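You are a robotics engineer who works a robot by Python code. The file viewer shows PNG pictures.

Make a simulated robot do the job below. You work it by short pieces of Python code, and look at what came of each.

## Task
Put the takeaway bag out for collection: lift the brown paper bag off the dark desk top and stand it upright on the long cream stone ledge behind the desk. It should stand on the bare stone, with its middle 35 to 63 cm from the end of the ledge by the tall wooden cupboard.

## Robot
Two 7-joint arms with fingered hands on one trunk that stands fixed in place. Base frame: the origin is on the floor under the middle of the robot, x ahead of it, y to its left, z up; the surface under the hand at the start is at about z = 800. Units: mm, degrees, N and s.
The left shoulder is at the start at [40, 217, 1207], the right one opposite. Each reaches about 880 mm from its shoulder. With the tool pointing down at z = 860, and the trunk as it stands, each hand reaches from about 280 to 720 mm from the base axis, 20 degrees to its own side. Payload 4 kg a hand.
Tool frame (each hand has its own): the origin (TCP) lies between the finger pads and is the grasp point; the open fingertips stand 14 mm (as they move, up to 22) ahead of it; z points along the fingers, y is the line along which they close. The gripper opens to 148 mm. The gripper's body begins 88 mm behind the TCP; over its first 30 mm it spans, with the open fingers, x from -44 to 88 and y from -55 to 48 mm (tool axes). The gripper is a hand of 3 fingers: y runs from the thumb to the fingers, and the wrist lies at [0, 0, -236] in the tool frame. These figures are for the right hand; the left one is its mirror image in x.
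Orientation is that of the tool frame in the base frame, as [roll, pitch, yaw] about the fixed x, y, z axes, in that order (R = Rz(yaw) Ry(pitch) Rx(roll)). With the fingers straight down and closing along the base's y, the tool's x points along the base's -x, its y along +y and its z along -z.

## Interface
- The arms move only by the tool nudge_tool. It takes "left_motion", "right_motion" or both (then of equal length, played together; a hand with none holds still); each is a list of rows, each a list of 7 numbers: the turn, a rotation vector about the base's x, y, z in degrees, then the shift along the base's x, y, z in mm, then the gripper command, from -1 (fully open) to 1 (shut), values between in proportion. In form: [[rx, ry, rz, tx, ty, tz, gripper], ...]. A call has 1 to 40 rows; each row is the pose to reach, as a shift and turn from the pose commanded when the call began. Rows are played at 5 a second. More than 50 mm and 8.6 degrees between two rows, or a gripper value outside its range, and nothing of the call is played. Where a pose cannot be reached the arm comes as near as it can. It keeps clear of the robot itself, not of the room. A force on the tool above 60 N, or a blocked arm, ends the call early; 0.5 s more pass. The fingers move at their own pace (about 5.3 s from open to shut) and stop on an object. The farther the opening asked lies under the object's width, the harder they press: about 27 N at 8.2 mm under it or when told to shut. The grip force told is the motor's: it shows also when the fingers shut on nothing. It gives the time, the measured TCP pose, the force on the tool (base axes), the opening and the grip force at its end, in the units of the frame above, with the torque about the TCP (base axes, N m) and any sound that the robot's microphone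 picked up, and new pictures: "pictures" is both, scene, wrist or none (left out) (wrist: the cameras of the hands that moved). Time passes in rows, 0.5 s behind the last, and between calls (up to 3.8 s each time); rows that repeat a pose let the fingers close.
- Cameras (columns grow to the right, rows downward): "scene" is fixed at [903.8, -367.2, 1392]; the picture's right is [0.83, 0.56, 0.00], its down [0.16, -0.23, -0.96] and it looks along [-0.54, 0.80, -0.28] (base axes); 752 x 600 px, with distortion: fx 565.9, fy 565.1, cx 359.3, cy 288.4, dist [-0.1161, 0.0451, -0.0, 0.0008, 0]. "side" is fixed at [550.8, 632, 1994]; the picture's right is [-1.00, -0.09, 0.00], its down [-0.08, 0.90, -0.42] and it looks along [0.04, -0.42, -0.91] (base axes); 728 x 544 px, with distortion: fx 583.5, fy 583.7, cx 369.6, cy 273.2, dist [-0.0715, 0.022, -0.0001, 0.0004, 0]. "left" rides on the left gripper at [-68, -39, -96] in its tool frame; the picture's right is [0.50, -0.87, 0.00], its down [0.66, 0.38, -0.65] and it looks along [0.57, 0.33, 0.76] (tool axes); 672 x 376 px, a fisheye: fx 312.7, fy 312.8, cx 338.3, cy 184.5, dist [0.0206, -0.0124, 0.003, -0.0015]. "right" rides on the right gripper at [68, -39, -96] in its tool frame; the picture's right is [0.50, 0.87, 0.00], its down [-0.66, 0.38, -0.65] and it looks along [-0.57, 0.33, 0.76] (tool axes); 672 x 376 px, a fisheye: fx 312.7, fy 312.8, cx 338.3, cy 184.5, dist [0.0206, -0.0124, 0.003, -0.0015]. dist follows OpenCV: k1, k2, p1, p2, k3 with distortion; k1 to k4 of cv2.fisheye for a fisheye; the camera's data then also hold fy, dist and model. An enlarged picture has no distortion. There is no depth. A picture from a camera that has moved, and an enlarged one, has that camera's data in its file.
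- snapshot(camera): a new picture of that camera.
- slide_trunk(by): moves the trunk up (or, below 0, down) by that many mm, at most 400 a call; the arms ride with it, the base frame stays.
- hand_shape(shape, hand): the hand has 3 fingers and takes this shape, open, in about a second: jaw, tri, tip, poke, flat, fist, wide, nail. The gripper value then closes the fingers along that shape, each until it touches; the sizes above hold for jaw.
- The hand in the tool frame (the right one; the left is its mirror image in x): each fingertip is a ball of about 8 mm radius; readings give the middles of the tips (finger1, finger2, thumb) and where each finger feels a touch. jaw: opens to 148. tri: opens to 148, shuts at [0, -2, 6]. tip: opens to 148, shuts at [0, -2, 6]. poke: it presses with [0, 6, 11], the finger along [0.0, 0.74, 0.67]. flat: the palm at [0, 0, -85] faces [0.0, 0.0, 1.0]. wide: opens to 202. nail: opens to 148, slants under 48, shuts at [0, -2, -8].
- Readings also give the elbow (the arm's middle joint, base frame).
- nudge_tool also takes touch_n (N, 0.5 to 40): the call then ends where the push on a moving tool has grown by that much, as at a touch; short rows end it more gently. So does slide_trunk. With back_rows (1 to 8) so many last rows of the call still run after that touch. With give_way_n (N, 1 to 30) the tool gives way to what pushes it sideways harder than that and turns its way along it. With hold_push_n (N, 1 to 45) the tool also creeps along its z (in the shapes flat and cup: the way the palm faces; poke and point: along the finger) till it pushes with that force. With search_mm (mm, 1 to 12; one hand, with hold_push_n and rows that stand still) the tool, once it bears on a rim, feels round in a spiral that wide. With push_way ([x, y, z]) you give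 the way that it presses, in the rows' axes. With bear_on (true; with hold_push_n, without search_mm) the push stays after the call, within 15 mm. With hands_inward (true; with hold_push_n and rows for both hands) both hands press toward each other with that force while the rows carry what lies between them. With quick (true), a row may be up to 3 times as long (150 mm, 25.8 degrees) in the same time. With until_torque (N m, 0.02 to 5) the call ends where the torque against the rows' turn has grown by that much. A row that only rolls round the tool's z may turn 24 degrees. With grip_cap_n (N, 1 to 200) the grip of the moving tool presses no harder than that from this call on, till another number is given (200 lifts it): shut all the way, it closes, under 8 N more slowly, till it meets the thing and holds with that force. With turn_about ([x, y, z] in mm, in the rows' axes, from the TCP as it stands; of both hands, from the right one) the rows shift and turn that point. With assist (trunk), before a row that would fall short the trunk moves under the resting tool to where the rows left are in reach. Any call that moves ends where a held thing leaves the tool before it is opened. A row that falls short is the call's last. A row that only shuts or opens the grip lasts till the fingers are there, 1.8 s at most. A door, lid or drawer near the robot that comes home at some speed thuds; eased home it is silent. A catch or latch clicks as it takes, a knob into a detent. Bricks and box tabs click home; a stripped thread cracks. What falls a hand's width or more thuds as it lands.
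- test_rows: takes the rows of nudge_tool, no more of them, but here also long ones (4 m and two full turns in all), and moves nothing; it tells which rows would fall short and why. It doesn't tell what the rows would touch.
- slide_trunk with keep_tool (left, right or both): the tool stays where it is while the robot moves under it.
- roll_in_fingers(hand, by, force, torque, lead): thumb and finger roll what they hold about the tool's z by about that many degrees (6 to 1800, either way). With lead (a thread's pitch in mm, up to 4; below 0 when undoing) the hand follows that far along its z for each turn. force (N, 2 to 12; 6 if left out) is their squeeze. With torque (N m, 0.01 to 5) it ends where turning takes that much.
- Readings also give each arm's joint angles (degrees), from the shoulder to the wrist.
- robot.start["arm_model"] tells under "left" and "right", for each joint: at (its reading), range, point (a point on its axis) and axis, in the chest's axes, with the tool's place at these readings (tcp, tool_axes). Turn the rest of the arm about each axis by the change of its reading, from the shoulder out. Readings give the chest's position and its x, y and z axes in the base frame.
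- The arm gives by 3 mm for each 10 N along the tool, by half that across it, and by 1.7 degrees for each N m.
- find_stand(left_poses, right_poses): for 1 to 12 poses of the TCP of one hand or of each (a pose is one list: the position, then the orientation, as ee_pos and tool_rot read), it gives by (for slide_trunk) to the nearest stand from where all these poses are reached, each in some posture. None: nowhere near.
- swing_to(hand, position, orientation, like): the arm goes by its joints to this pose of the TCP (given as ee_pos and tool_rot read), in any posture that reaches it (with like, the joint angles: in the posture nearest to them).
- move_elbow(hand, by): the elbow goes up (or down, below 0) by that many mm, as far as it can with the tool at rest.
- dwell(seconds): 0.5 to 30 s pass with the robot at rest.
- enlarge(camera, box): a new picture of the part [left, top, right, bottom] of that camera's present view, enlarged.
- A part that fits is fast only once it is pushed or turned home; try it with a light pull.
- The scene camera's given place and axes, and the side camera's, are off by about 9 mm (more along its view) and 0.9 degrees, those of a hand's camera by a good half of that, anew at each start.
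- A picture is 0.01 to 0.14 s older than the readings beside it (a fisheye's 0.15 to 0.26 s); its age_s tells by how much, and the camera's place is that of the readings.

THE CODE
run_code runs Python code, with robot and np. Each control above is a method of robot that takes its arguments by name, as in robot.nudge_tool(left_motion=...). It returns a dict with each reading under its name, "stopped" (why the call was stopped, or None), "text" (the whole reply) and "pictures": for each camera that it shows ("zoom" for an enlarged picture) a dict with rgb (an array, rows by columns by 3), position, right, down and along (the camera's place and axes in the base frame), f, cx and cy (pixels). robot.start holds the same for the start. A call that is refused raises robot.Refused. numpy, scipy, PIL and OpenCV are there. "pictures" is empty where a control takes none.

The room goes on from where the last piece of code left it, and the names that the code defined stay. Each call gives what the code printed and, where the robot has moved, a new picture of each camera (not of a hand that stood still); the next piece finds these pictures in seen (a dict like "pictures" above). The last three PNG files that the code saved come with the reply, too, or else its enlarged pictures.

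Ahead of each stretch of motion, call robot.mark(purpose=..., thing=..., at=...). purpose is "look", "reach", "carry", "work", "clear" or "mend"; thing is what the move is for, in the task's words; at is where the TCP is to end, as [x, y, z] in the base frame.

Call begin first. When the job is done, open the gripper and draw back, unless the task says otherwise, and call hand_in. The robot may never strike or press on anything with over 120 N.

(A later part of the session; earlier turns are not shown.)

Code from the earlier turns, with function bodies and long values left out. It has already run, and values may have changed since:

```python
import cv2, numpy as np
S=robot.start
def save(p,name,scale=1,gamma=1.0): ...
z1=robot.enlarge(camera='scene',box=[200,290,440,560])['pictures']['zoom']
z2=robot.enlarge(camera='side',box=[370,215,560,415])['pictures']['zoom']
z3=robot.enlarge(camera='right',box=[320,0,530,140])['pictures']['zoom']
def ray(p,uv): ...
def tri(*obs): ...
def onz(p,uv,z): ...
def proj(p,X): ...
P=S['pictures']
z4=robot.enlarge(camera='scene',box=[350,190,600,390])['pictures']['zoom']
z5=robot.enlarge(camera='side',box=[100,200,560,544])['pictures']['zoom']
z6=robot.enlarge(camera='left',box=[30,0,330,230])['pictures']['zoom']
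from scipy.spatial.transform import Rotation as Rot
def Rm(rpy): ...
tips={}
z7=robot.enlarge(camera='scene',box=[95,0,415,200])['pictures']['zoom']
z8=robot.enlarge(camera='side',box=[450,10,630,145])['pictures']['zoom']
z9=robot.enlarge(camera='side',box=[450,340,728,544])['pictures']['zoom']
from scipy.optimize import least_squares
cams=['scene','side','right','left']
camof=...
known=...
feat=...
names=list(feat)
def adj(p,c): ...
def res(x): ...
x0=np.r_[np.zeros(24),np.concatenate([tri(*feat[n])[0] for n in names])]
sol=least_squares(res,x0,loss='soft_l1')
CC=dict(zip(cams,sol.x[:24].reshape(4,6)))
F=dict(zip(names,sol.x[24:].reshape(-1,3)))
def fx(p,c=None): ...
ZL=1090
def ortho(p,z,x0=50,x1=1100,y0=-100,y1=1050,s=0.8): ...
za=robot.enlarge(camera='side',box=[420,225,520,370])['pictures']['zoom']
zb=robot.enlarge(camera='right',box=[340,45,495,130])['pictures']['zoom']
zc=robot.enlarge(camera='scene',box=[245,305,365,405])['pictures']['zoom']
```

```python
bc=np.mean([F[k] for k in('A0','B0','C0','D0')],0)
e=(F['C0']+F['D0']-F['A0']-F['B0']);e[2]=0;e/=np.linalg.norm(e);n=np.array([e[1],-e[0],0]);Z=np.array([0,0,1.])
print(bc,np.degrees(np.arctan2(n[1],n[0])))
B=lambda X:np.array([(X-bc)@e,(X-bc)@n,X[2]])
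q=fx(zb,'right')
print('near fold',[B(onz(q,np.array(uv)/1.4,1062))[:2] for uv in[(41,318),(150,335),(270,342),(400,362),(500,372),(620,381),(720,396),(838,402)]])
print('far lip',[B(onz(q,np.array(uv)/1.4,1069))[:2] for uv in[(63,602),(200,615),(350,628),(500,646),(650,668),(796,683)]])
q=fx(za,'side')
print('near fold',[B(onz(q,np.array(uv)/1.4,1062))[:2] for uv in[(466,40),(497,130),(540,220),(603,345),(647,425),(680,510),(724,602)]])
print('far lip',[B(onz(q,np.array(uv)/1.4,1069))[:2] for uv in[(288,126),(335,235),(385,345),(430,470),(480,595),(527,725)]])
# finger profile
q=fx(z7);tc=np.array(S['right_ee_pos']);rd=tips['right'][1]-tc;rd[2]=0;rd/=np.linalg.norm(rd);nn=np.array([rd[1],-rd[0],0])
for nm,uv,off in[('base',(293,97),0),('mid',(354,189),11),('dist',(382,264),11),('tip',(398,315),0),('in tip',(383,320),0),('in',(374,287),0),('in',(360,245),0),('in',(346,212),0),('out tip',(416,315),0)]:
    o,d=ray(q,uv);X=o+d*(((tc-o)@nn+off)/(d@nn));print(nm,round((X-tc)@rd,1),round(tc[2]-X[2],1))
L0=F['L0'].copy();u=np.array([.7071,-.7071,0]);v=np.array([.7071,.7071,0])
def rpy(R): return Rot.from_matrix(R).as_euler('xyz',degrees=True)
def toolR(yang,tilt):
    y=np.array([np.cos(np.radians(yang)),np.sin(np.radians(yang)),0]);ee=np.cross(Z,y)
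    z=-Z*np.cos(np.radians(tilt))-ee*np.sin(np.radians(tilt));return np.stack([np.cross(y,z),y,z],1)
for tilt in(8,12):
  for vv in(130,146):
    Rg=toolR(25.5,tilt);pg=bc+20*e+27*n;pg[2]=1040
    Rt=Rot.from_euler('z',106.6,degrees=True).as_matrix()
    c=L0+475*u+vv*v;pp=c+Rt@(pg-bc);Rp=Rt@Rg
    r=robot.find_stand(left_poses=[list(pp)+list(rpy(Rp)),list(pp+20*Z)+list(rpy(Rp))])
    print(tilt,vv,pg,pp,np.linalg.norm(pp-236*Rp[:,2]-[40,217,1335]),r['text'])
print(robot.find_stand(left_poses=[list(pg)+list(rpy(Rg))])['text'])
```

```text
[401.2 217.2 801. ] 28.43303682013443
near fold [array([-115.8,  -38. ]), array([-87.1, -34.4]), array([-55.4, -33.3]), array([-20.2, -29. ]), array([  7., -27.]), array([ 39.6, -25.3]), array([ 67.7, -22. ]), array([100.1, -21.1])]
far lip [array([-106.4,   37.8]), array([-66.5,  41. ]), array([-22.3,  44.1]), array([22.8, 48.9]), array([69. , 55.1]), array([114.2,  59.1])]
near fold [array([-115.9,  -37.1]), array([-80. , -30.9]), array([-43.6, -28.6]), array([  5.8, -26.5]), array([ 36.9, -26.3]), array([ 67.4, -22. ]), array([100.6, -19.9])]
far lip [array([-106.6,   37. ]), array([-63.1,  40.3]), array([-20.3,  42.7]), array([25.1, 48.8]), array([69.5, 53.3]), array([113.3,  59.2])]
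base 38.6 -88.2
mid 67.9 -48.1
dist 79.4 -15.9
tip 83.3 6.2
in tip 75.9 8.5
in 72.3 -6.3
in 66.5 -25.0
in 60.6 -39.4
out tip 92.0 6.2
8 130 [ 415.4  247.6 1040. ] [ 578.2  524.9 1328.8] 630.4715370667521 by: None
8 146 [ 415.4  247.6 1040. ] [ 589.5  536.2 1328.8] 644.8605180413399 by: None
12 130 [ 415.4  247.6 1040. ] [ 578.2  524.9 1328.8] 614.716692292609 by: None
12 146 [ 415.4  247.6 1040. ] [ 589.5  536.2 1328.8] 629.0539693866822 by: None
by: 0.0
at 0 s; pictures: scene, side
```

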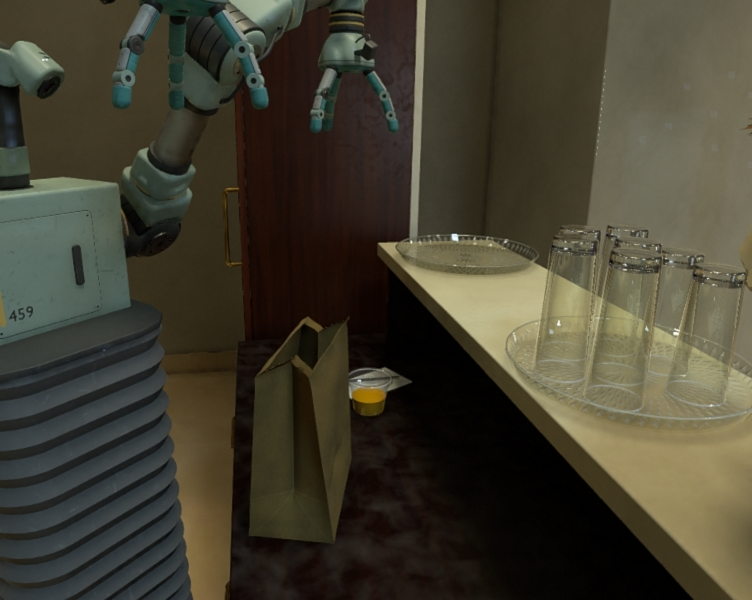

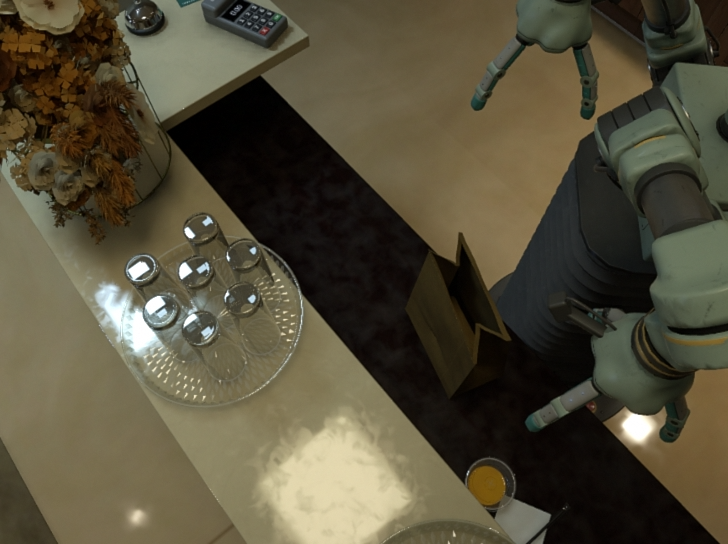

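```python
for tilt in(12,16,20,30):
  for vv in(90,110,130):
    Rg=toolR(25.5,tilt);pg=bc+20*e+27*n;pg[2]=1040
    c=L0+475*u+vv*v;pp=c+Rt@(pg-bc);Rp=Rt@Rg
    r=robot.find_stand(left_poses=[list(pp)+list(rpy(Rp))])
    print(tilt,vv,pp,round(np.linalg.norm(pp-236*Rp[:,2]-[40,217,1335])),r['text'])
p0=np.array(S['left_ee_pos']);R0=Rm(S['left_tool_rot'])
def row(p,R,g,pa,Ra): return [float(a) for a in list(Rot.from_matrix(R@Ra.T).as_rotvec(degrees=True))+list(p-pa)+[g]]
for tilt in (8,12):
  for vv in (130,146):
    Rg=toolR(25.5,tilt);c=L0+475*u+vv*v;pp=c+Rt@(pg-bc);Rp=Rt@Rg
    mid=bc+Rt@(pg-bc)+Z*(320-128)
    rows=[row(pg+80*Z,Rg,-1,p0,R0),row(pg,Rg,-1,p0,R0),row(mid,Rp,-1,p0,R0),row(pp+Z*(20-128),Rp,-1,p0,R0),row(pp+Z*(-128),Rp,-1,p0,R0)]
    r=robot.test_rows(left_motion=rows);print(tilt,vv,r)
```

```text
12 90 [ 549.9  496.6 1328.8] 579 by: 100.0
12 110 [ 564.   510.8 1328.8] 597 by: 100.0
12 130 [ 578.2  524.9 1328.8] 615 by: None
16 90 [ 549.9  496.6 1328.8] 563 by: 100.0
16 110 [ 564.   510.8 1328.8] 581 by: 100.0
16 130 [ 578.2  524.9 1328.8] 599 by: 100.0
20 90 [ 549.9  496.6 1328.8] 548 by: 100.0
20 110 [ 564.   510.8 1328.8] 565 by: 100.0
20 130 [ 578.2  524.9 1328.8] 583 by: 100.0
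30 90 [ 549.9  496.6 1328.8] 508 by: 100.0
30 110 [ 564.   510.8 1328.8] 525 by: 100.0
30 130 [ 578.2  524.9 1328.8] 543 by: 100.0
8 130 {'stopped': None, 'text': "left hand would fall short: row 1, 2, 3, 4 (row 1: the arm would meet the robot's body; short by 27.0 mm and 5.0 degrees; another posture of the arm reaches the last pose; with assist the robot looks for a place from which the rows are in reach)\nleft fingertips at the last pose, as now bent (base frame): [[602.0, 601.0, 1207.0], [498.0, 507.0, 1187.0], [632.0, 463.0, 1197.0]]", 'left hand would fall short': "row 1, 2, 3, 4 (row 1: the arm would meet the robot's body; short by 27.0 mm and 5.0 degrees; another posture of the arm reaches the last pose; with assist the robot looks for a place from which the rows are in reach)", 'left fingertips at the last pose, as now bent (base frame)': [[602.0, 601.0, 1207.0], [498.0, 507.0, 1187.0], [632.0, 463.0, 1197.0]], 'pictures': {}}
8 146 {'stopped': None, 'text': "left hand would fall short: row 1, 2, 3, 4 (row 1: the arm would meet the robot's body; short by 27.0 mm and 5.0 degrees; another posture of the arm reaches the last pose; with assist the robot looks for a place from which the rows are in reach)\nleft fingertips at the last pose, as now bent (base frame): [[613.0, 612.0, 1207.0], [509.0, 518.0, 1187.0], [643.0, 474.0, 1197.0]]", 'left hand would fall short': "row 1, 2, 3, 4 (row 1: the arm would meet the robot's body; short by 27.0 mm and 5.0 degrees; another posture of the arm reaches the last pose; with assist the robot looks for a place from which the rows are in reach)", 'left fingertips at the last pose, as now bent (base frame)': [[613.0, 612.0, 1207.0], [509.0, 518.0, 1187.0], [643.0, 474.0, 1197.0]], 'pictures': {}}
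12 130 {'stopped': None, 'text': "left hand would fall short: row 1, 2, 3, 4 (row 1: the arm would meet the robot's body; short by 5.0 mm and 1.0 degrees; another posture of the arm reaches the last pose; with assist the robot looks for a place from which the rows are in reach)\nleft fingertips at the last pose, as now bent (base frame): [[602.0, 601.0, 1212.0], [499.0, 508.0, 1182.0], [632.0, 463.0, 1197.0]]", 'left hand would fall short': "row 1, 2, 3, 4 (row 1: the arm would meet the robot's body; short by 5.0 mm and 1.0 degrees; another posture of the arm reaches the last pose; with assist the robot looks for a place from which the rows are in reach)", 'left fingertips at the last pose, as now bent (base frame)': [[602.0, 601.0, 1212.0], [499.0, 508.0, 1182.0], [632.0, 463.0, 1197.0]], 'pictures': {}}
12 146 {'stopped': None, 'text': "left hand would fall short: row 1, 2, 3, 4 (row 1: the arm would meet the robot's body; short by 5.0 mm and 1.0 degrees; another posture of the arm reaches the last pose; with assist the robot looks for a place from which the rows are in reach)\nleft fingertips at the last pose, as now bent (base frame): [[613.0, 612.0, 1212.0], [510.0, 519.0, 1182.0], [644.0, 474.0, 1197.0]]", 'left hand would fall short': "row 1, 2, 3, 4 (row 1: the arm would meet the robot's body; short by 5.0 mm and 1.0 degrees; another posture of the arm reaches the last pose; with assist the robot looks for a place from which the rows are in reach)", 'left fingertips at the last pose, as now bent (base frame)': [[613.0, 612.0, 1212.0], [510.0, 519.0, 1182.0], [644.0, 474.0, 1197.0]], 'pictures': {}}
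at 0 s; pictures: scene, side
```

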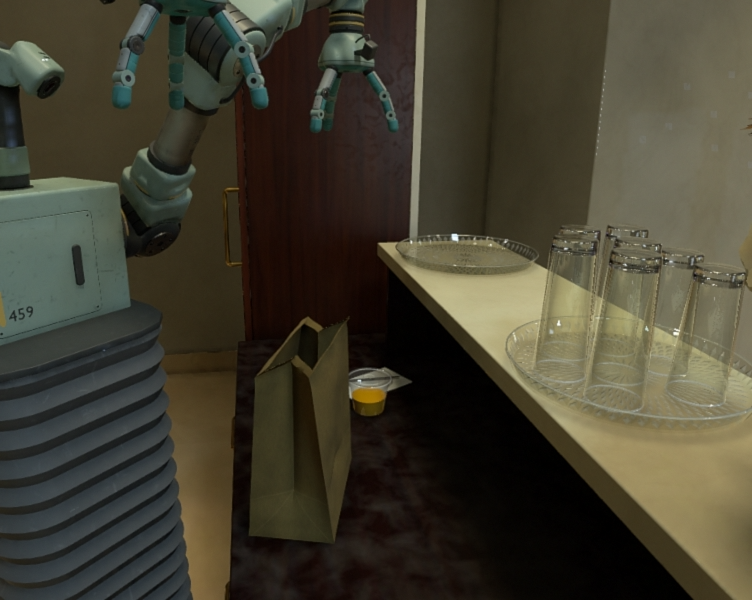

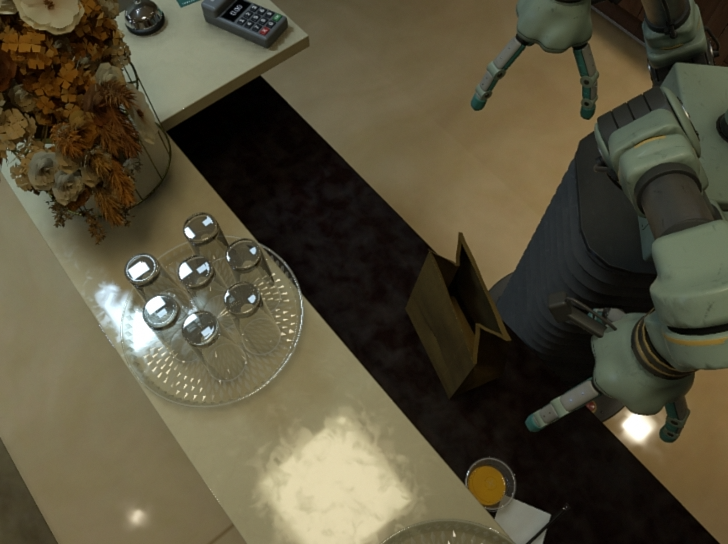

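```python
AM=S['arm_model'];CP=np.array(S['chest position']);CA=np.array(S['chest axes']).T
def fk(q,h='left',dz=0):
    m=AM[h];R=np.eye(3);t=np.zeros(3);pts=[]
    for i in range(7):
        pt=np.array(m['point'][i]);ax=np.array(m['axis'][i]);ax=ax/np.linalg.norm(ax)
        pts.append(R@pt+t)
        Ri=Rot.from_rotvec(ax*np.radians(q[i]-m['at'][i])).as_matrix()
        t=R@(pt-Ri@pt)+t;R=R@Ri
    W=lambda x:CA@x+CP+Z*dz
    return W(R@np.array(m['tcp'])+t),CA@R@np.array(m['tool_axes']).T,np.array([W(x) for x in pts])
q0=np.array(S['left_joint angles']);print(fk(q0))
lo,hi=np.array(AM['left']['range']).T
def swivel(pts):
    a=pts[5]-pts[1];a/=np.linalg.norm(a);up=Z-a*a[2];up/=np.linalg.norm(up);lf=np.cross(up,a);d=pts[3]-pts[1]
    return np.degrees(np.arctan2(d@lf,d@up))
def ik(p,R,qs,sw=None,dz=0):
    def f(q):
        a,b,c=fk(q,dz=dz);r=list(a-p)+list(5*Rot.from_matrix(b@R.T).as_rotvec(degrees=True))
        r+=list(0.01*(q-qs))
        if sw is not None:r.append(.3*(swivel(c)-sw))
        return r
    s=least_squares(f,np.clip(qs,lo+1.1,hi-1.1),bounds=(lo+1,hi-1));return s.x,np.linalg.norm(s.fun[:6])
print('swivel now',swivel(fk(q0)[2]))
Rg=toolR(24,12);pg=bc+15*e+29*n;pg[2]=1042
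for sw in(-30,-15,0,15,30,45):
    qq,er=ik(pg+90*Z,Rg,q0,sw);print(sw,qq,round(er,1),fk(qq)[2][3])
pr=np.array(S['right_ee_pos']);Rr=Rm(S['right_tool_rot'])
for dy in(0,-60,-120,-200):
    rows=[row(pg+80*Z,Rg,-1,p0,R0),row(pg,Rg,-1,p0,R0)]
    r=robot.test_rows(left_motion=rows,right_motion=[[0,0,0,0,dy,0,-1]]*2);print(dy,r['text'])
```

```text
(array([ 302.7,  453.4, 1374.5]), array([[-1.,  0.,  0.],
       [ 0.,  1.,  0.],
       [-0.,  0., -1.]]), array([[  39.7,  146.1, 1207. ],
       [  39.7,  216.2, 1207. ],
       [ 110.8,  203.7, 1289.4],
       [ 274. ,  203.4, 1488.5],
       [ 296.4,  277.4, 1541.7],
       [ 302.1,  453.3, 1610.2],
       [ 302.2,  453.4, 1555.2]]))
swivel now -69.78793771355923
-30 [ 105.2  -22.    80.9  107.2  -30.2 -163.    10.5] 71.1 [ 376.   107.  1303.3]
-15 [ 105.2  -22.    80.9  107.2  -30.2 -163.    10.5] 71.1 [ 375.9  107.  1303.5]
0 [ 151.6  -17.8  146.   115.9 -110.9  -70.5  -12.5] 0.7 [ 229.2  120.9 1505.8]
15 [ 151.7  -17.7  146.   115.9 -110.9  -70.5  -12.5] 1.0 [ 229.2  121.4 1506. ]
30 [ 151.7  -17.6  146.   115.9 -110.9  -70.5  -12.6] 1.3 [ 229.3  121.8 1506.1]
45 [ 151.7  -17.5  146.   115.9 -111.   -70.4  -12.6] 1.6 [ 229.3  122.3 1506.2]
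0 left hand would fall short: row 1, 2 (row 1: the arm would meet the robot's body; short by 8.0 mm and 2.0 degrees; another posture of the arm reaches the last pose; with assist the robot looks for a place from which the rows are in reach)
left fingertips at the last pose, as now bent (base frame): [[484.0, 194.0, 1053.0], [428.0, 321.0, 1023.0], [344.0, 208.0, 1038.0]]
right fingertips at the last pose, as now bent (base frame): [[307.0, 95.0, 1401.0], [449.0, 95.0, 1400.0], [378.0, -28.0, 1400.0]]
-60 left hand would fall short: row 1, 2 (row 1: the arm would meet the robot's body; short by 8.0 mm and 2.0 degrees; another posture of the arm reaches the last pose; with assist the robot looks for a place from which the rows are in reach)
left fingertips at the last pose, as now bent (base frame): [[484.0, 194.0, 1053.0], [428.0, 321.0, 1023.0], [344.0, 208.0, 1038.0]]
right fingertips at the last pose, as now bent (base frame): [[307.0, 35.0, 1401.0], [449.0, 35.0, 1400.0], [378.0, -88.0, 1400.0]]
-120 left hand would fall short: row 1, 2 (row 1: the arm would meet the robot's body; short by 8.0 mm and 2.0 degrees; another posture of the arm reaches the last pose; with assist the robot looks for a place from which the rows are in reach)
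left fingertips at the last pose, as now bent (base frame): [[484.0, 194.0, 1053.0], [428.0, 321.0, 1023.0], [344.0, 208.0, 1038.0]]
right fingertips at the last pose, as now bent (base frame): [[307.0, -25.0, 1401.0], [449.0, -25.0, 1400.0], [378.0, -148.0, 1400.0]]
-200 left hand would fall short: row 1, 2 (row 1: the arm would meet the robot's body; short by 8.0 mm and 2.0 degrees; another posture of the arm reaches the last pose; with assist the robot looks for a place from which the rows are in reach)
left fingertips at the last pose, as now bent (base frame): [[484.0, 194.0, 1053.0], [428.0, 321.0, 1023.0], [344.0, 208.0, 1038.0]]
right fingertips at the last pose, as now bent (base frame): [[307.0, -105.0, 1401.0], [449.0, -105.0, 1400.0], [378.0, -228.0, 1400.0]]
at 0 s; pictures: scene, side
```

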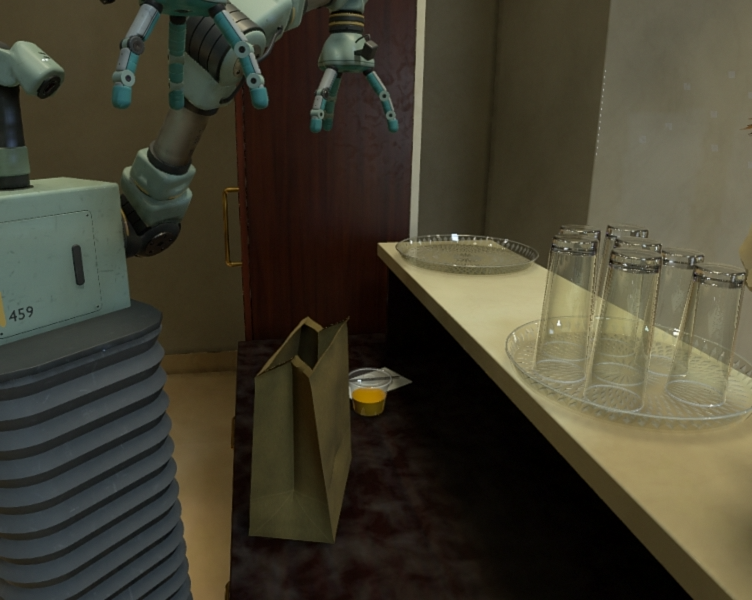

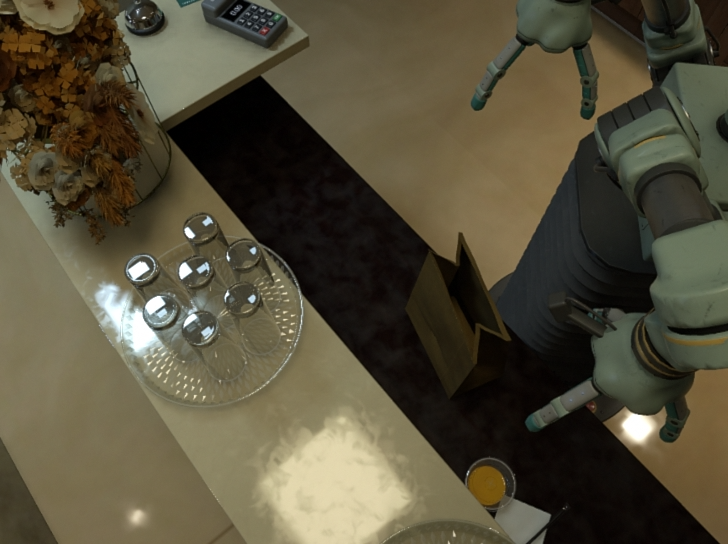

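```python
def short(rows): 
    r=robot.test_rows(left_motion=rows);return r.get('left hand would fall short','ok')
for dz in(0,128):
  for tilt,off in((8,20),(10,25),(12,15),(12,25),(14,20),(14,28),(16,20),(18,20)):
    Rg=toolR(24,tilt);pg=bc+off*e+29*n;pg[2]=1042-dz
    rows=[row(pg-70*Rg[:,2],Rg,-1,p0,R0),row(pg-35*Rg[:,2],Rg,-1,p0,R0),row(pg,Rg,-1,p0,R0),row(pg+20*Z,Rg,-1,p0,R0)]
    print(dz,tilt,off,pg-236*Rg[:,2],short(rows)[:120])
rng=np.random.default_rng(0)
Rg=toolR(24,12);pg=bc+15*e+29*n;pg[2]=1042
for sw in(30,50,70):
    qq,er=ik(pg+90*Z,Rg,np.array([100,40,-110,110,0,60,0.]),sw);print(sw,qq,round(er,1),fk(qq)[2][3])
    qq,er=ik(pg+90*Z,Rg,np.array([100,40,-110,110,-120,-60,0.]),sw);print(sw,qq,round(er,1),fk(qq)[2][3])
```

```text
0 8 20 [ 403.8  278.6 1275.7] row 1, 2, 3, 4 (row 1: the arm would meet the robot's body; short by 12.0 mm and 2.0 degrees; another posture of the arm
0 10 25 [ 398.1  290.4 1274.4] row 2, 3, 4 (row 2: the arm would meet the robot's body; short by 9.0 mm and 0.0 degrees; another posture of the arm rea
0 12 15 [ 399.6  289.  1272.8] row 2, 3, 4 (row 2: the arm would meet the robot's body; short by 10.0 mm and 0.0 degrees; another posture of the arm re
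0 12 25 [ 394.9  297.8 1272.8] row 3, 4 (row 3: the arm would meet the robot's body; short by 12.0 mm and 0.0 degrees; another posture of the arm reach
0 14 20 [ 394.   300.7 1271. ] row 3 (row 3: the arm would meet the other arm; short by 7.0 mm and 0.0 degrees; another posture of the arm reaches the 
0 14 28 [ 390.2  307.8 1271. ] ok
0 16 20 [ 390.7  308.  1268.9] ok
0 18 20 [ 387.5  315.2 1266.4] ok
128 8 20 [ 403.8  278.6 1147.7] row 1, 2, 3, 4 (row 1: the arm would meet the other arm; short by 53.0 mm and 7.0 degrees; another posture of the arm re
128 10 25 [ 398.1  290.4 1146.4] row 1, 2, 3, 4 (row 1: the arm would meet the other arm; short by 38.0 mm and 6.0 degrees; another posture of the arm re
128 12 15 [ 399.6  289.  1144.8] row 1, 2, 3, 4 (row 1: the arm would meet the other arm; short by 36.0 mm and 5.0 degrees; another posture of the arm re
128 12 25 [ 394.9  297.8 1144.8] row 1, 2, 3, 4 (row 1: the arm would meet the other arm; short by 23.0 mm and 3.0 degrees; another posture of the arm re
128 14 20 [ 394.   300.7 1143. ] row 1, 2, 3, 4 (row 1: the arm would meet the other arm; short by 19.0 mm and 3.0 degrees; another posture of the arm re
128 14 28 [ 390.2  307.8 1143. ] row 1, 2, 3, 4 (row 1: the arm would meet the other arm; short by 5.0 mm and 1.0 degrees; another posture of the arm rea
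128 16 20 [ 390.7  308.  1140.9] row 2, 3, 4 (row 2: the arm would meet the other arm; short by 35.0 mm and 0.0 degrees; another posture of the arm reach
128 18 20 [ 387.5  315.2 1138.4] ok
30 [ 151.6   44.3 -146.   115.9  -69.6   70.9 -133.1] 0.6 [ 191.5  459.4 1435.3]
30 [ 138.4   29.7 -146.    73.4 -163.  -113.4   76.8] 147.6 [ 274.6  382.5 1433.9]
50 [ 151.6   44.4 -146.   115.9  -69.6   70.9 -133.1] 0.2 [ 191.2  459.9 1434.9]
50 [ 138.4   29.7 -146.    73.4 -163.  -113.4   76.8] 147.6 [ 274.4  382.7 1433.8]
70 [ 142.6   51.3 -130.8  115.9  -81.5   82.6 -129.6] 0.0 [ 204.8  487.2 1390.4]
70 [ 138.4   29.8 -146.    73.4 -163.  -113.4   76.8] 147.6 [ 274.3  383.  1433.8]
at 0 s; pictures: scene, side
```

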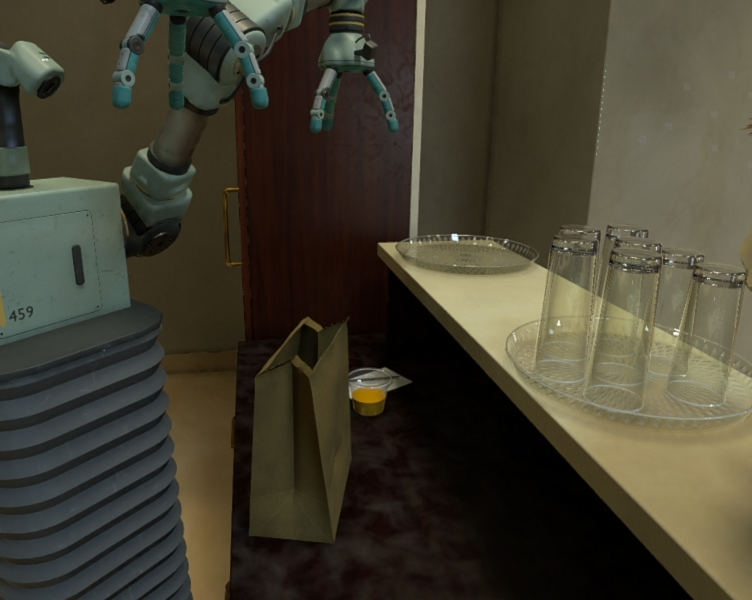

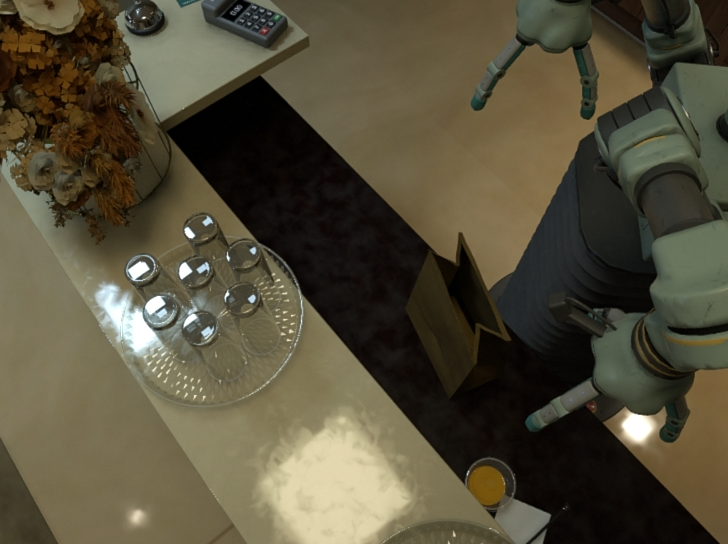

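```python
from scipy.spatial.transform import Slerp
Rg=toolR(20.5,14.5);pg=bc+30*e+32*n;pg[2]=1046
pre=pg-75*Rg[:,2]
ss=lambda t:t*t*(3-2*t)
def bez(Ps,t):
    Ps=[np.array(a,float) for a in Ps]
    while len(Ps)>1: Ps=[a+(b-a)*t for a,b in zip(Ps,Ps[1:])]
    return Ps[0]
def slerp(Ra,Rb,t): return Slerp([0,1],Rot.from_matrix([Ra,Rb]))(t).as_matrix()
N=14
app=[row(bez([p0,pre-110*Rg[:,2],pre],ss(i/N)),slerp(R0,Rg,ss(i/N)),-1,p0,R0) for i in range(1,N+1)]
def bagpose(s,vv,zb,ang):
    Rz=Rot.from_euler('z',ang,degrees=True).as_matrix();c=L0+s*u+vv*v;c[2]=zb
    return c+Rz@(pg-bc),Rz@Rg
print((bc-L0)@u,(bc-L0)@v)
rest=[row(pg-35*Rg[:,2],Rg,-1,p0,R0),row(pg,Rg,-1,p0,R0)]
for w in[(530,-230,980,3),(510,-220,1050,12),(490,-190,1110,28),(480,-90,1122,65),(476,40,1120,104),(475,135,1110,106.6),(475,140,1088,106.6)]:
    a,b=bagpose(*w);rest.append(row(a-120*Z,b,-1,p0,R0))
t=short(app+rest);print(t,pg,pre)
if t=='ok':
    robot.mark(purpose='reach',thing='brown paper bag',at=[float(a) for a in pg])
    r=robot.nudge_tool(left_motion=app);print(r['text'])
```

```text
540.5041465506799 -232.74585301267203
ok [ 415.1  258.8 1046. ] [ 408.5  276.4 1118.6]
clock: 5.0
left_ee_pos: [407.2, 274.2, 1120.7]
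left_tool_rot: [-179.9, 14.6, 110.5]
left_force: [0.1, 0.6, 0.6]
left_torque: [-0.02, 0.02, -0.01]
left_finger_gap: 147.9
left_gripper_force: 0.0
left_shape: jaw
left_fingertips: [[-70.9, 41.0, 6.7], [71.1, 41.0, 6.2], [0.0, -81.7, 6.3]]
left_joint angles: [150.0, -14.1, 141.0, 118.5, -108.8, -71.3, -24.2]
left_elbow: [239.2, 145.7, 1505.4]
right_ee_pos: [379.7, 54.9, 1404.9]
right_tool_rot: [180.0, -0.2, -179.9]
right_force: [-1.2, -0.2, 0.3]
right_torque: [-0.01, -0.01, -0.01]
right_finger_gap: 147.8
right_gripper_force: 0.1
right_shape: jaw
right_fingertips: [[70.3, 40.6, 5.3], [-71.8, 41.6, 6.6], [-0.1, -82.1, 6.4]]
right_joint angles: [146.1, -5.7, -99.1, 48.3, -101.4, 153.8, 86.9]
right_elbow: [245.7, -151.3, 1504.6]
left joints allow a turn about the tool's z of: [150.0, -40.0]
trunk travel left (down, up): [-378.0, 128.0]
chest position: [4.2, 0.7, 1206.7]
chest axes: [[1.0, 0.0, -0.0037], [0.0, 1.0, -0.0008], [0.0037, 0.0008, 1.0]]
at 5 s; pictures: scene, left, side
```

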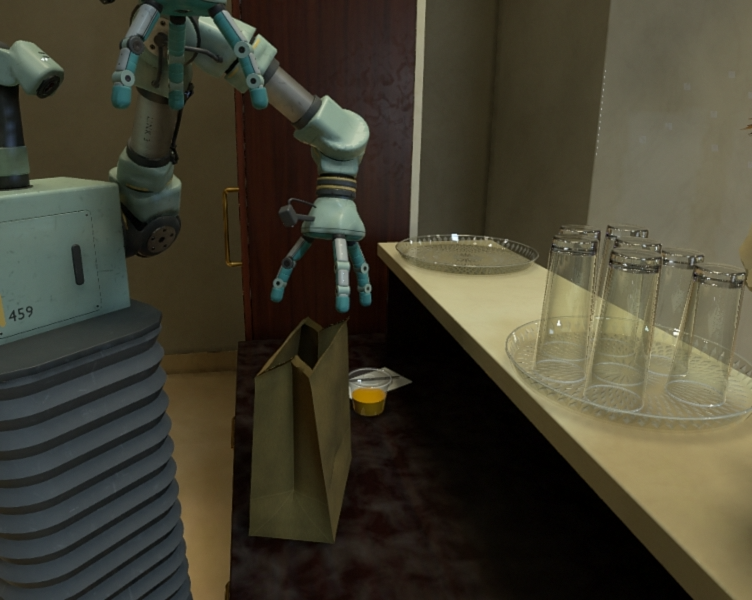

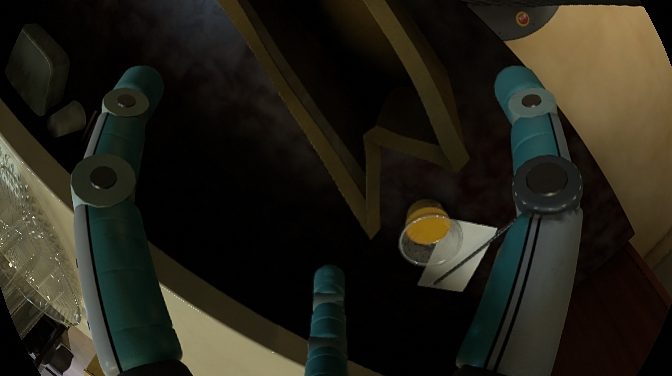

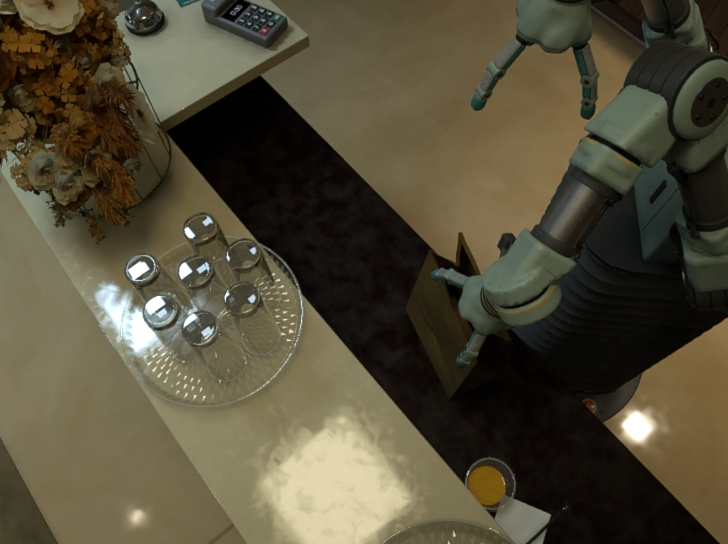

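```python
q=fx(seen['left'],'left')
print('near fold',[B(onz(q,uv,1062))[:2] for uv in[(469,158),(447,78),(398,0)]])
print('far lip',[B(onz(q,uv,1069))[:2] for uv in[(371,239),(300,128),(218,0)]])
tl=np.array(r['left_ee_pos'])+np.array(r['left_fingertips'])@Rm(r['left_tool_rot']).T
print('tips',[B(t) for t in tl])
ya=robot.enlarge(camera='scene',box=[240,260,400,390])['pictures']['zoom']
yb=robot.enlarge(camera='side',box=[400,225,560,385])['pictures']['zoom']
for y,c,nm in((ya,'scene','z1.png'),(yb,'side','z2.png'),(seen['left'],'left','z3.png')):
    im=y['rgb'].copy()
    for X in list(tl)+[F[k] for k in 'ABCD']:
        a=proj(fx(y,c),X)[0];cv2.circle(im,(int(a[0]),int(a[1])),3,(255,0,0),-1)
    save(im,nm,1,.6)
```

```text
near fold [array([ 98.7, -18.4]), array([ 50.3, -30.3]), array([  1.4, -31.5])]
far lip [array([112.1,  61.2]), array([27.3, 52. ]), array([-59.1,  42.9])]
tips [array([ -28. ,   63.3, 1132. ]), array([ 108.2,   82.3, 1096.7]), array([  57. ,  -48.7, 1114.7])]
at 5 s; pictures: z1.png, z2.png, z3.png
```

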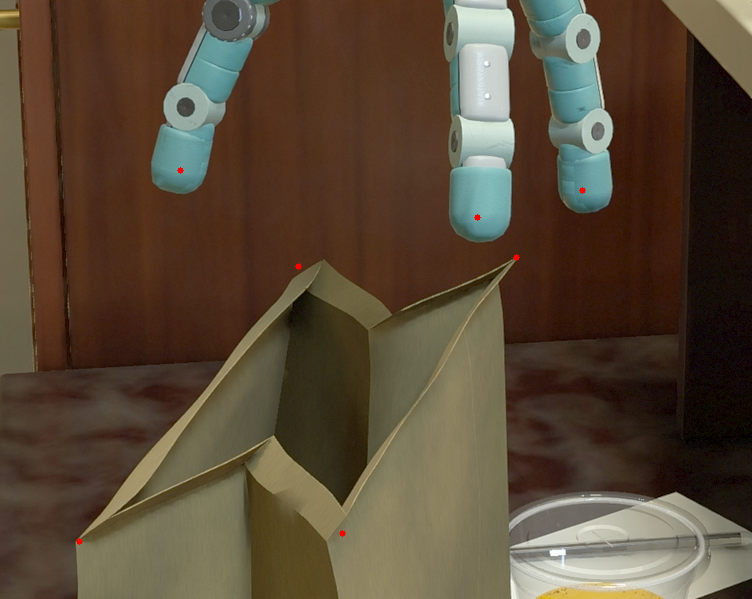

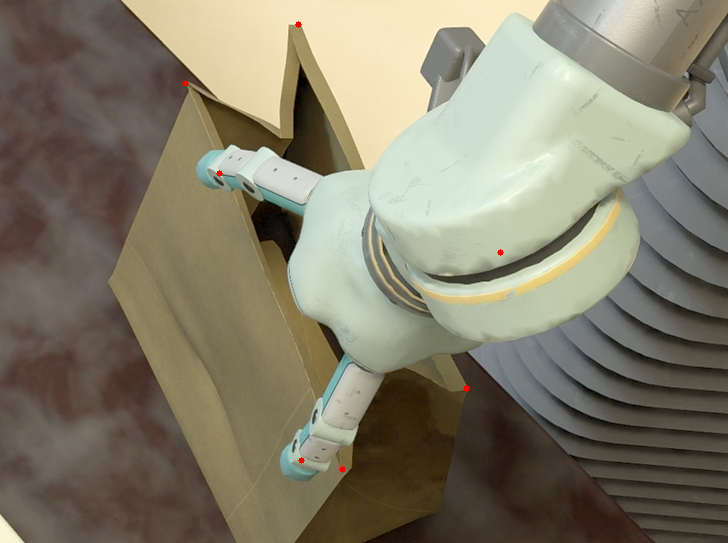

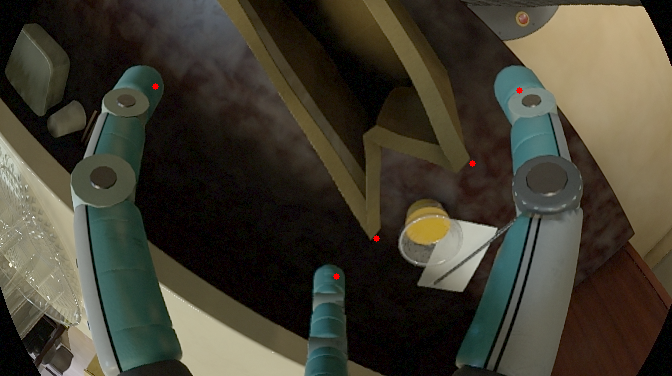

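```python
def brief(r):
    print({k:r[k] for k in r if k not in('text','pictures') and not k.startswith('right') and k!='chest axes'})
rows=[row(pre+(pg-pre)*t,Rg,-1,pre,Rg) for t in(.25,.5,.75,1)]
r=robot.nudge_tool(left_motion=rows,touch_n=4);brief(r)
if r['stopped'] is None and np.linalg.norm(np.array(r['left_ee_pos'])-pg)<6:
    r=robot.nudge_tool(left_motion=[[0,0,0,0,0,0,1]]*2,grip_cap_n=12);brief(r)
ya=robot.enlarge(camera='scene',box=[230,250,410,410])['pictures']['zoom'];save(ya,'z1.png',1,.7)
```

```text
{'stopped': None, 'clock': 8.5, 'left_ee_pos': [413.1, 255.8, 1048.1], 'left_tool_rot': [-179.9, 14.6, 110.5], 'left_force': [0.1, -0.6, 0.0], 'left_torque': [0.01, -0.01, 0.01], 'left_finger_gap': 147.9, 'left_gripper_force': 0.1, 'left_shape': 'jaw', 'left_fingertips': [[-70.9, 41.0, 6.7], [71.1, 41.0, 6.2], [0.0, -81.7, 6.3]], 'left_joint angles': [142.1, -14.2, 145.6, 123.1, -99.9, -61.1, -36.3], 'left_elbow': [281.0, 145.3, 1474.7], "left joints allow a turn about the tool's z of": [130.0, -30.0], 'trunk travel left (down, up)': [-378.0, 128.0], 'chest position': [5.2, 1.0, 1206.9]}
{'stopped': None, 'clock': 14.4, 'left_ee_pos': [413.2, 256.1, 1047.7], 'left_tool_rot': [-179.9, 14.6, 110.5], 'left_force': [-1.0, 0.6, 0.0], 'left_mean force': [-0.09, 0.1, -0.11], 'left_torque': [-0.02, 0.01, 0.0], 'left_finger_gap': 0.0, 'left_gripper_force': 11.0, 'left_shape': 'jaw', 'left_fingertips': [[-7.1, 4.6, 8.0], [5.1, 4.2, 7.6], [-0.3, -11.6, 8.4]], 'left_joint angles': [142.0, -14.1, 145.6, 123.0, -99.9, -61.0, -36.3], 'left_elbow': [281.0, 145.3, 1474.7], "left joints allow a turn about the tool's z of": [130.0, -30.0], 'trunk travel left (down, up)': [-378.0, 128.0], 'chest position': [5.1, 1.0, 1206.9]}
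at 15 s; pictures: scene, left, side, z1.png
```

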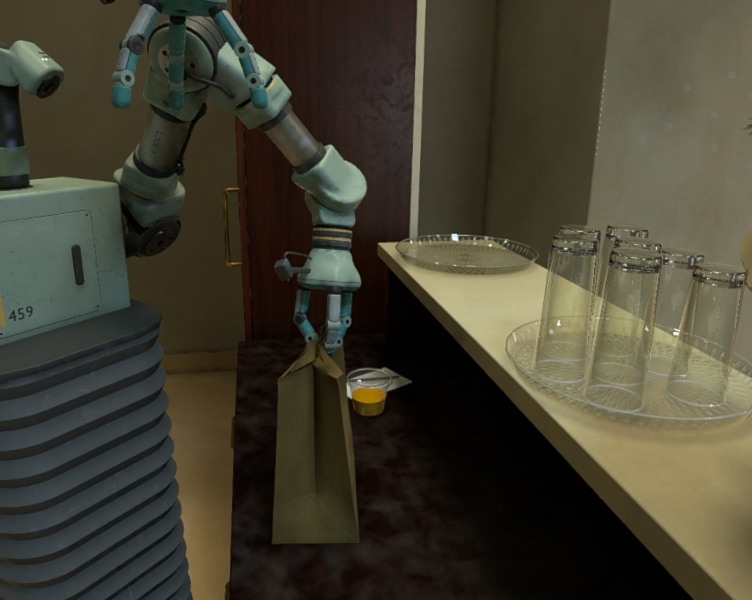

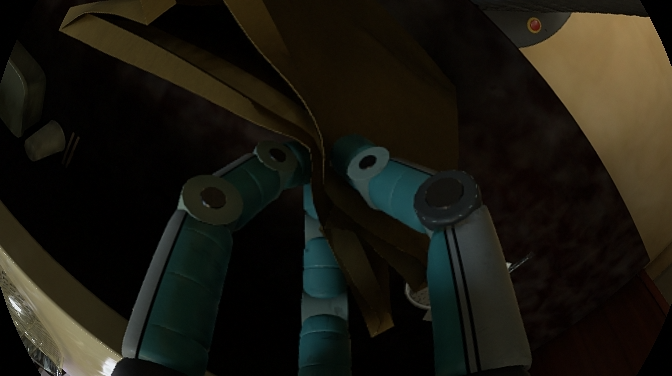

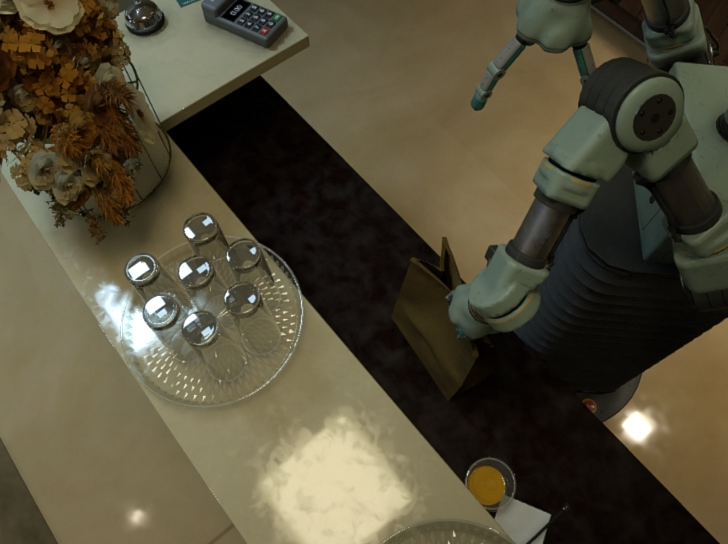

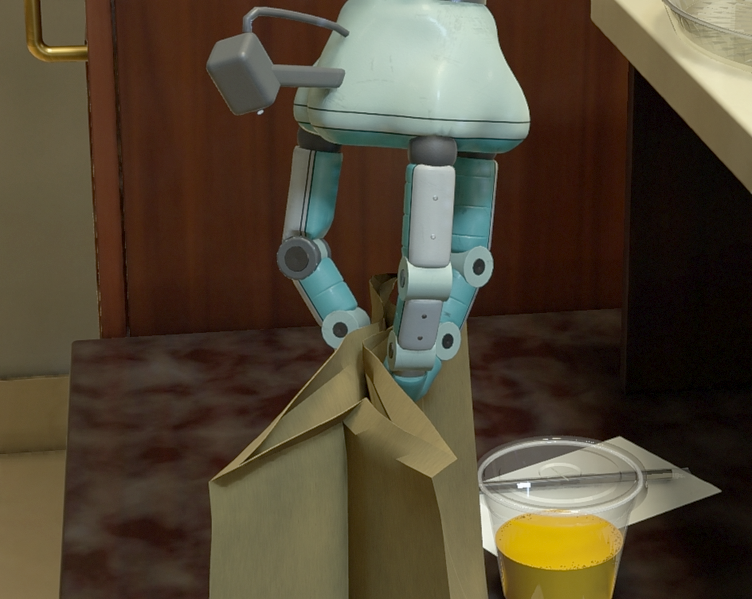

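```python
ya=robot.enlarge(camera='scene',box=[220,310,420,560])['pictures']['zoom']
yb=robot.enlarge(camera='side',box=[370,225,540,410])['pictures']['zoom']
yc=robot.enlarge(camera='left',box=[220,0,490,260])['pictures']['zoom']
save(ya,'z1.png',1,.6);save(yb,'z2.png',1,.6);save(yc,'z3.png',1,.6)
```

```text
at 15 s; pictures: z1.png, z2.png, z3.png
```

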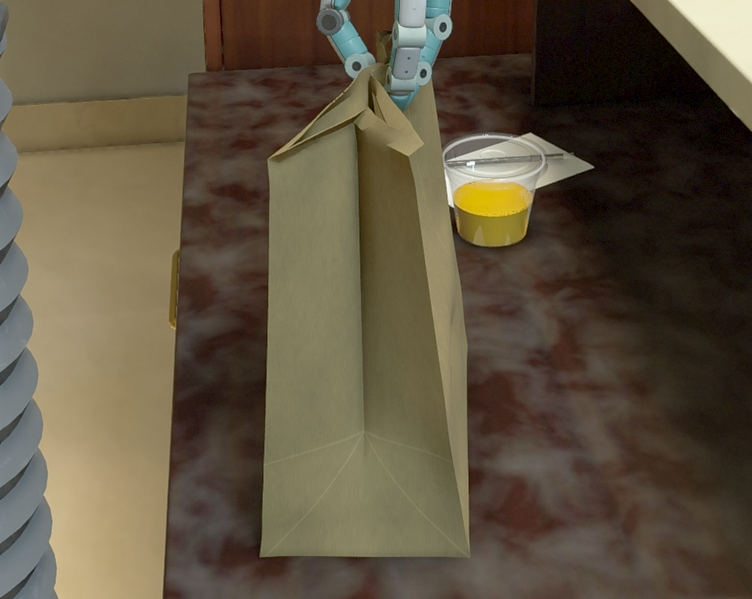

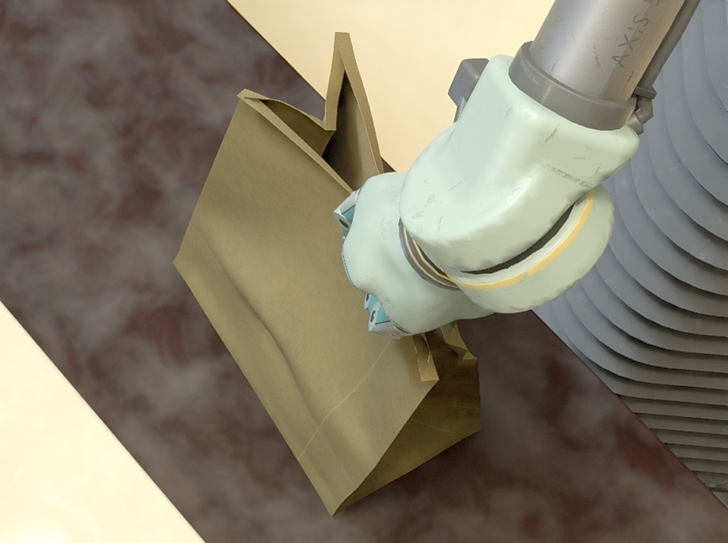

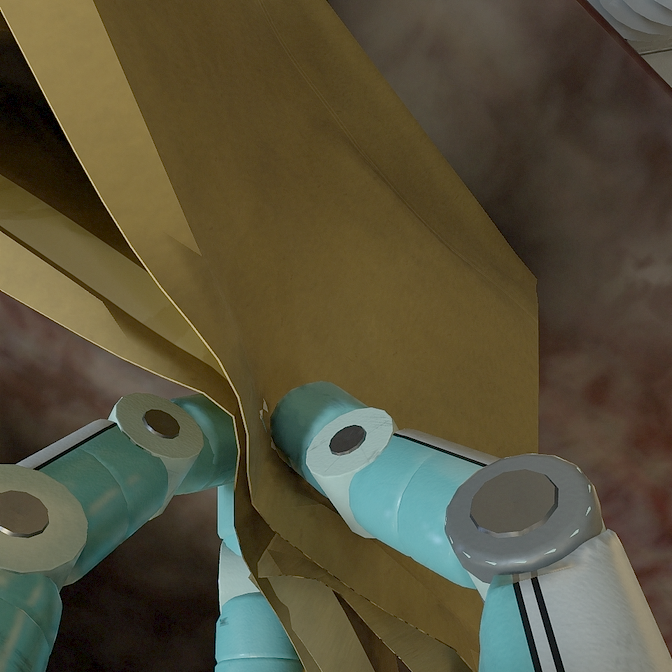

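```python
G=dict(A0=onz(fx(ya,'scene'),(260,557),801),B0=tri((fx(ya,'scene'),(470,558)),(fx(yb,'side'),(173,263)))[0],D0=tri((fx(ya,'scene'),(467,342)),(fx(yb,'side'),(333,517)))[0],C0=onz(fx(yb,'side'),(481,429),801))
print(G);bc2=np.mean(list(G.values()),0);e2=G['C0']+G['D0']-G['A0']-G['B0'];print(bc2,np.degrees(np.arctan2(e2[1],e2[0])))
pp,Rp=bagpose(478,140,1090,103)
robot.mark(purpose='carry',thing='brown paper bag',at=[float(a) for a in (L0+478*u+103*v+Z*247)])
r=robot.slide_trunk(by=120);brief(r)
ya=robot.enlarge(camera='scene',box=[200,230,440,500])['pictures']['zoom']
yb=robot.enlarge(camera='side',box=[360,190,560,400])['pictures']['zoom']
yc=robot.enlarge(camera='left',box=[220,0,490,260])['pictures']['zoom']
save(ya,'z1.png',1,.6);save(yb,'z2.png',1,.6);save(yc,'z3.png',1,.6)
```

```text
{'A0': array([435.2,  97. , 801. ]), 'B0': array([539.6, 169.6, 800.4]), 'D0': array([413.2, 350. , 804. ]), 'C0': array([309.7, 276.2, 801. ])}
[424.4 223.2 801.6] 125.01707867831716
{'stopped': None, 'clock': 17.1, 'left_ee_pos': [414.8, 255.6, 1167.3], 'left_tool_rot': [-179.9, 14.5, 110.5], 'left_force': [-0.6, 0.3, 0.9], 'left_torque': [0.01, 0.04, 0.02], 'left_finger_gap': 0.0, 'left_gripper_force': 11.9, 'left_shape': 'jaw', 'left_fingertips': [[-5.8, 6.3, 6.9], [4.0, 4.4, 6.7], [-0.3, -10.2, 6.6]], 'left_joint angles': [142.2, -13.6, 146.2, 123.2, -100.4, -60.0, -36.5], 'left_elbow': [276.7, 148.3, 1593.2], 'trunk travel left (down, up)': [-498.0, 8.0], 'chest position': [5.4, 0.6, 1328.1]}
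at 18 s; pictures: scene, right, left, side, z1.png, z2.png, z3.png
```

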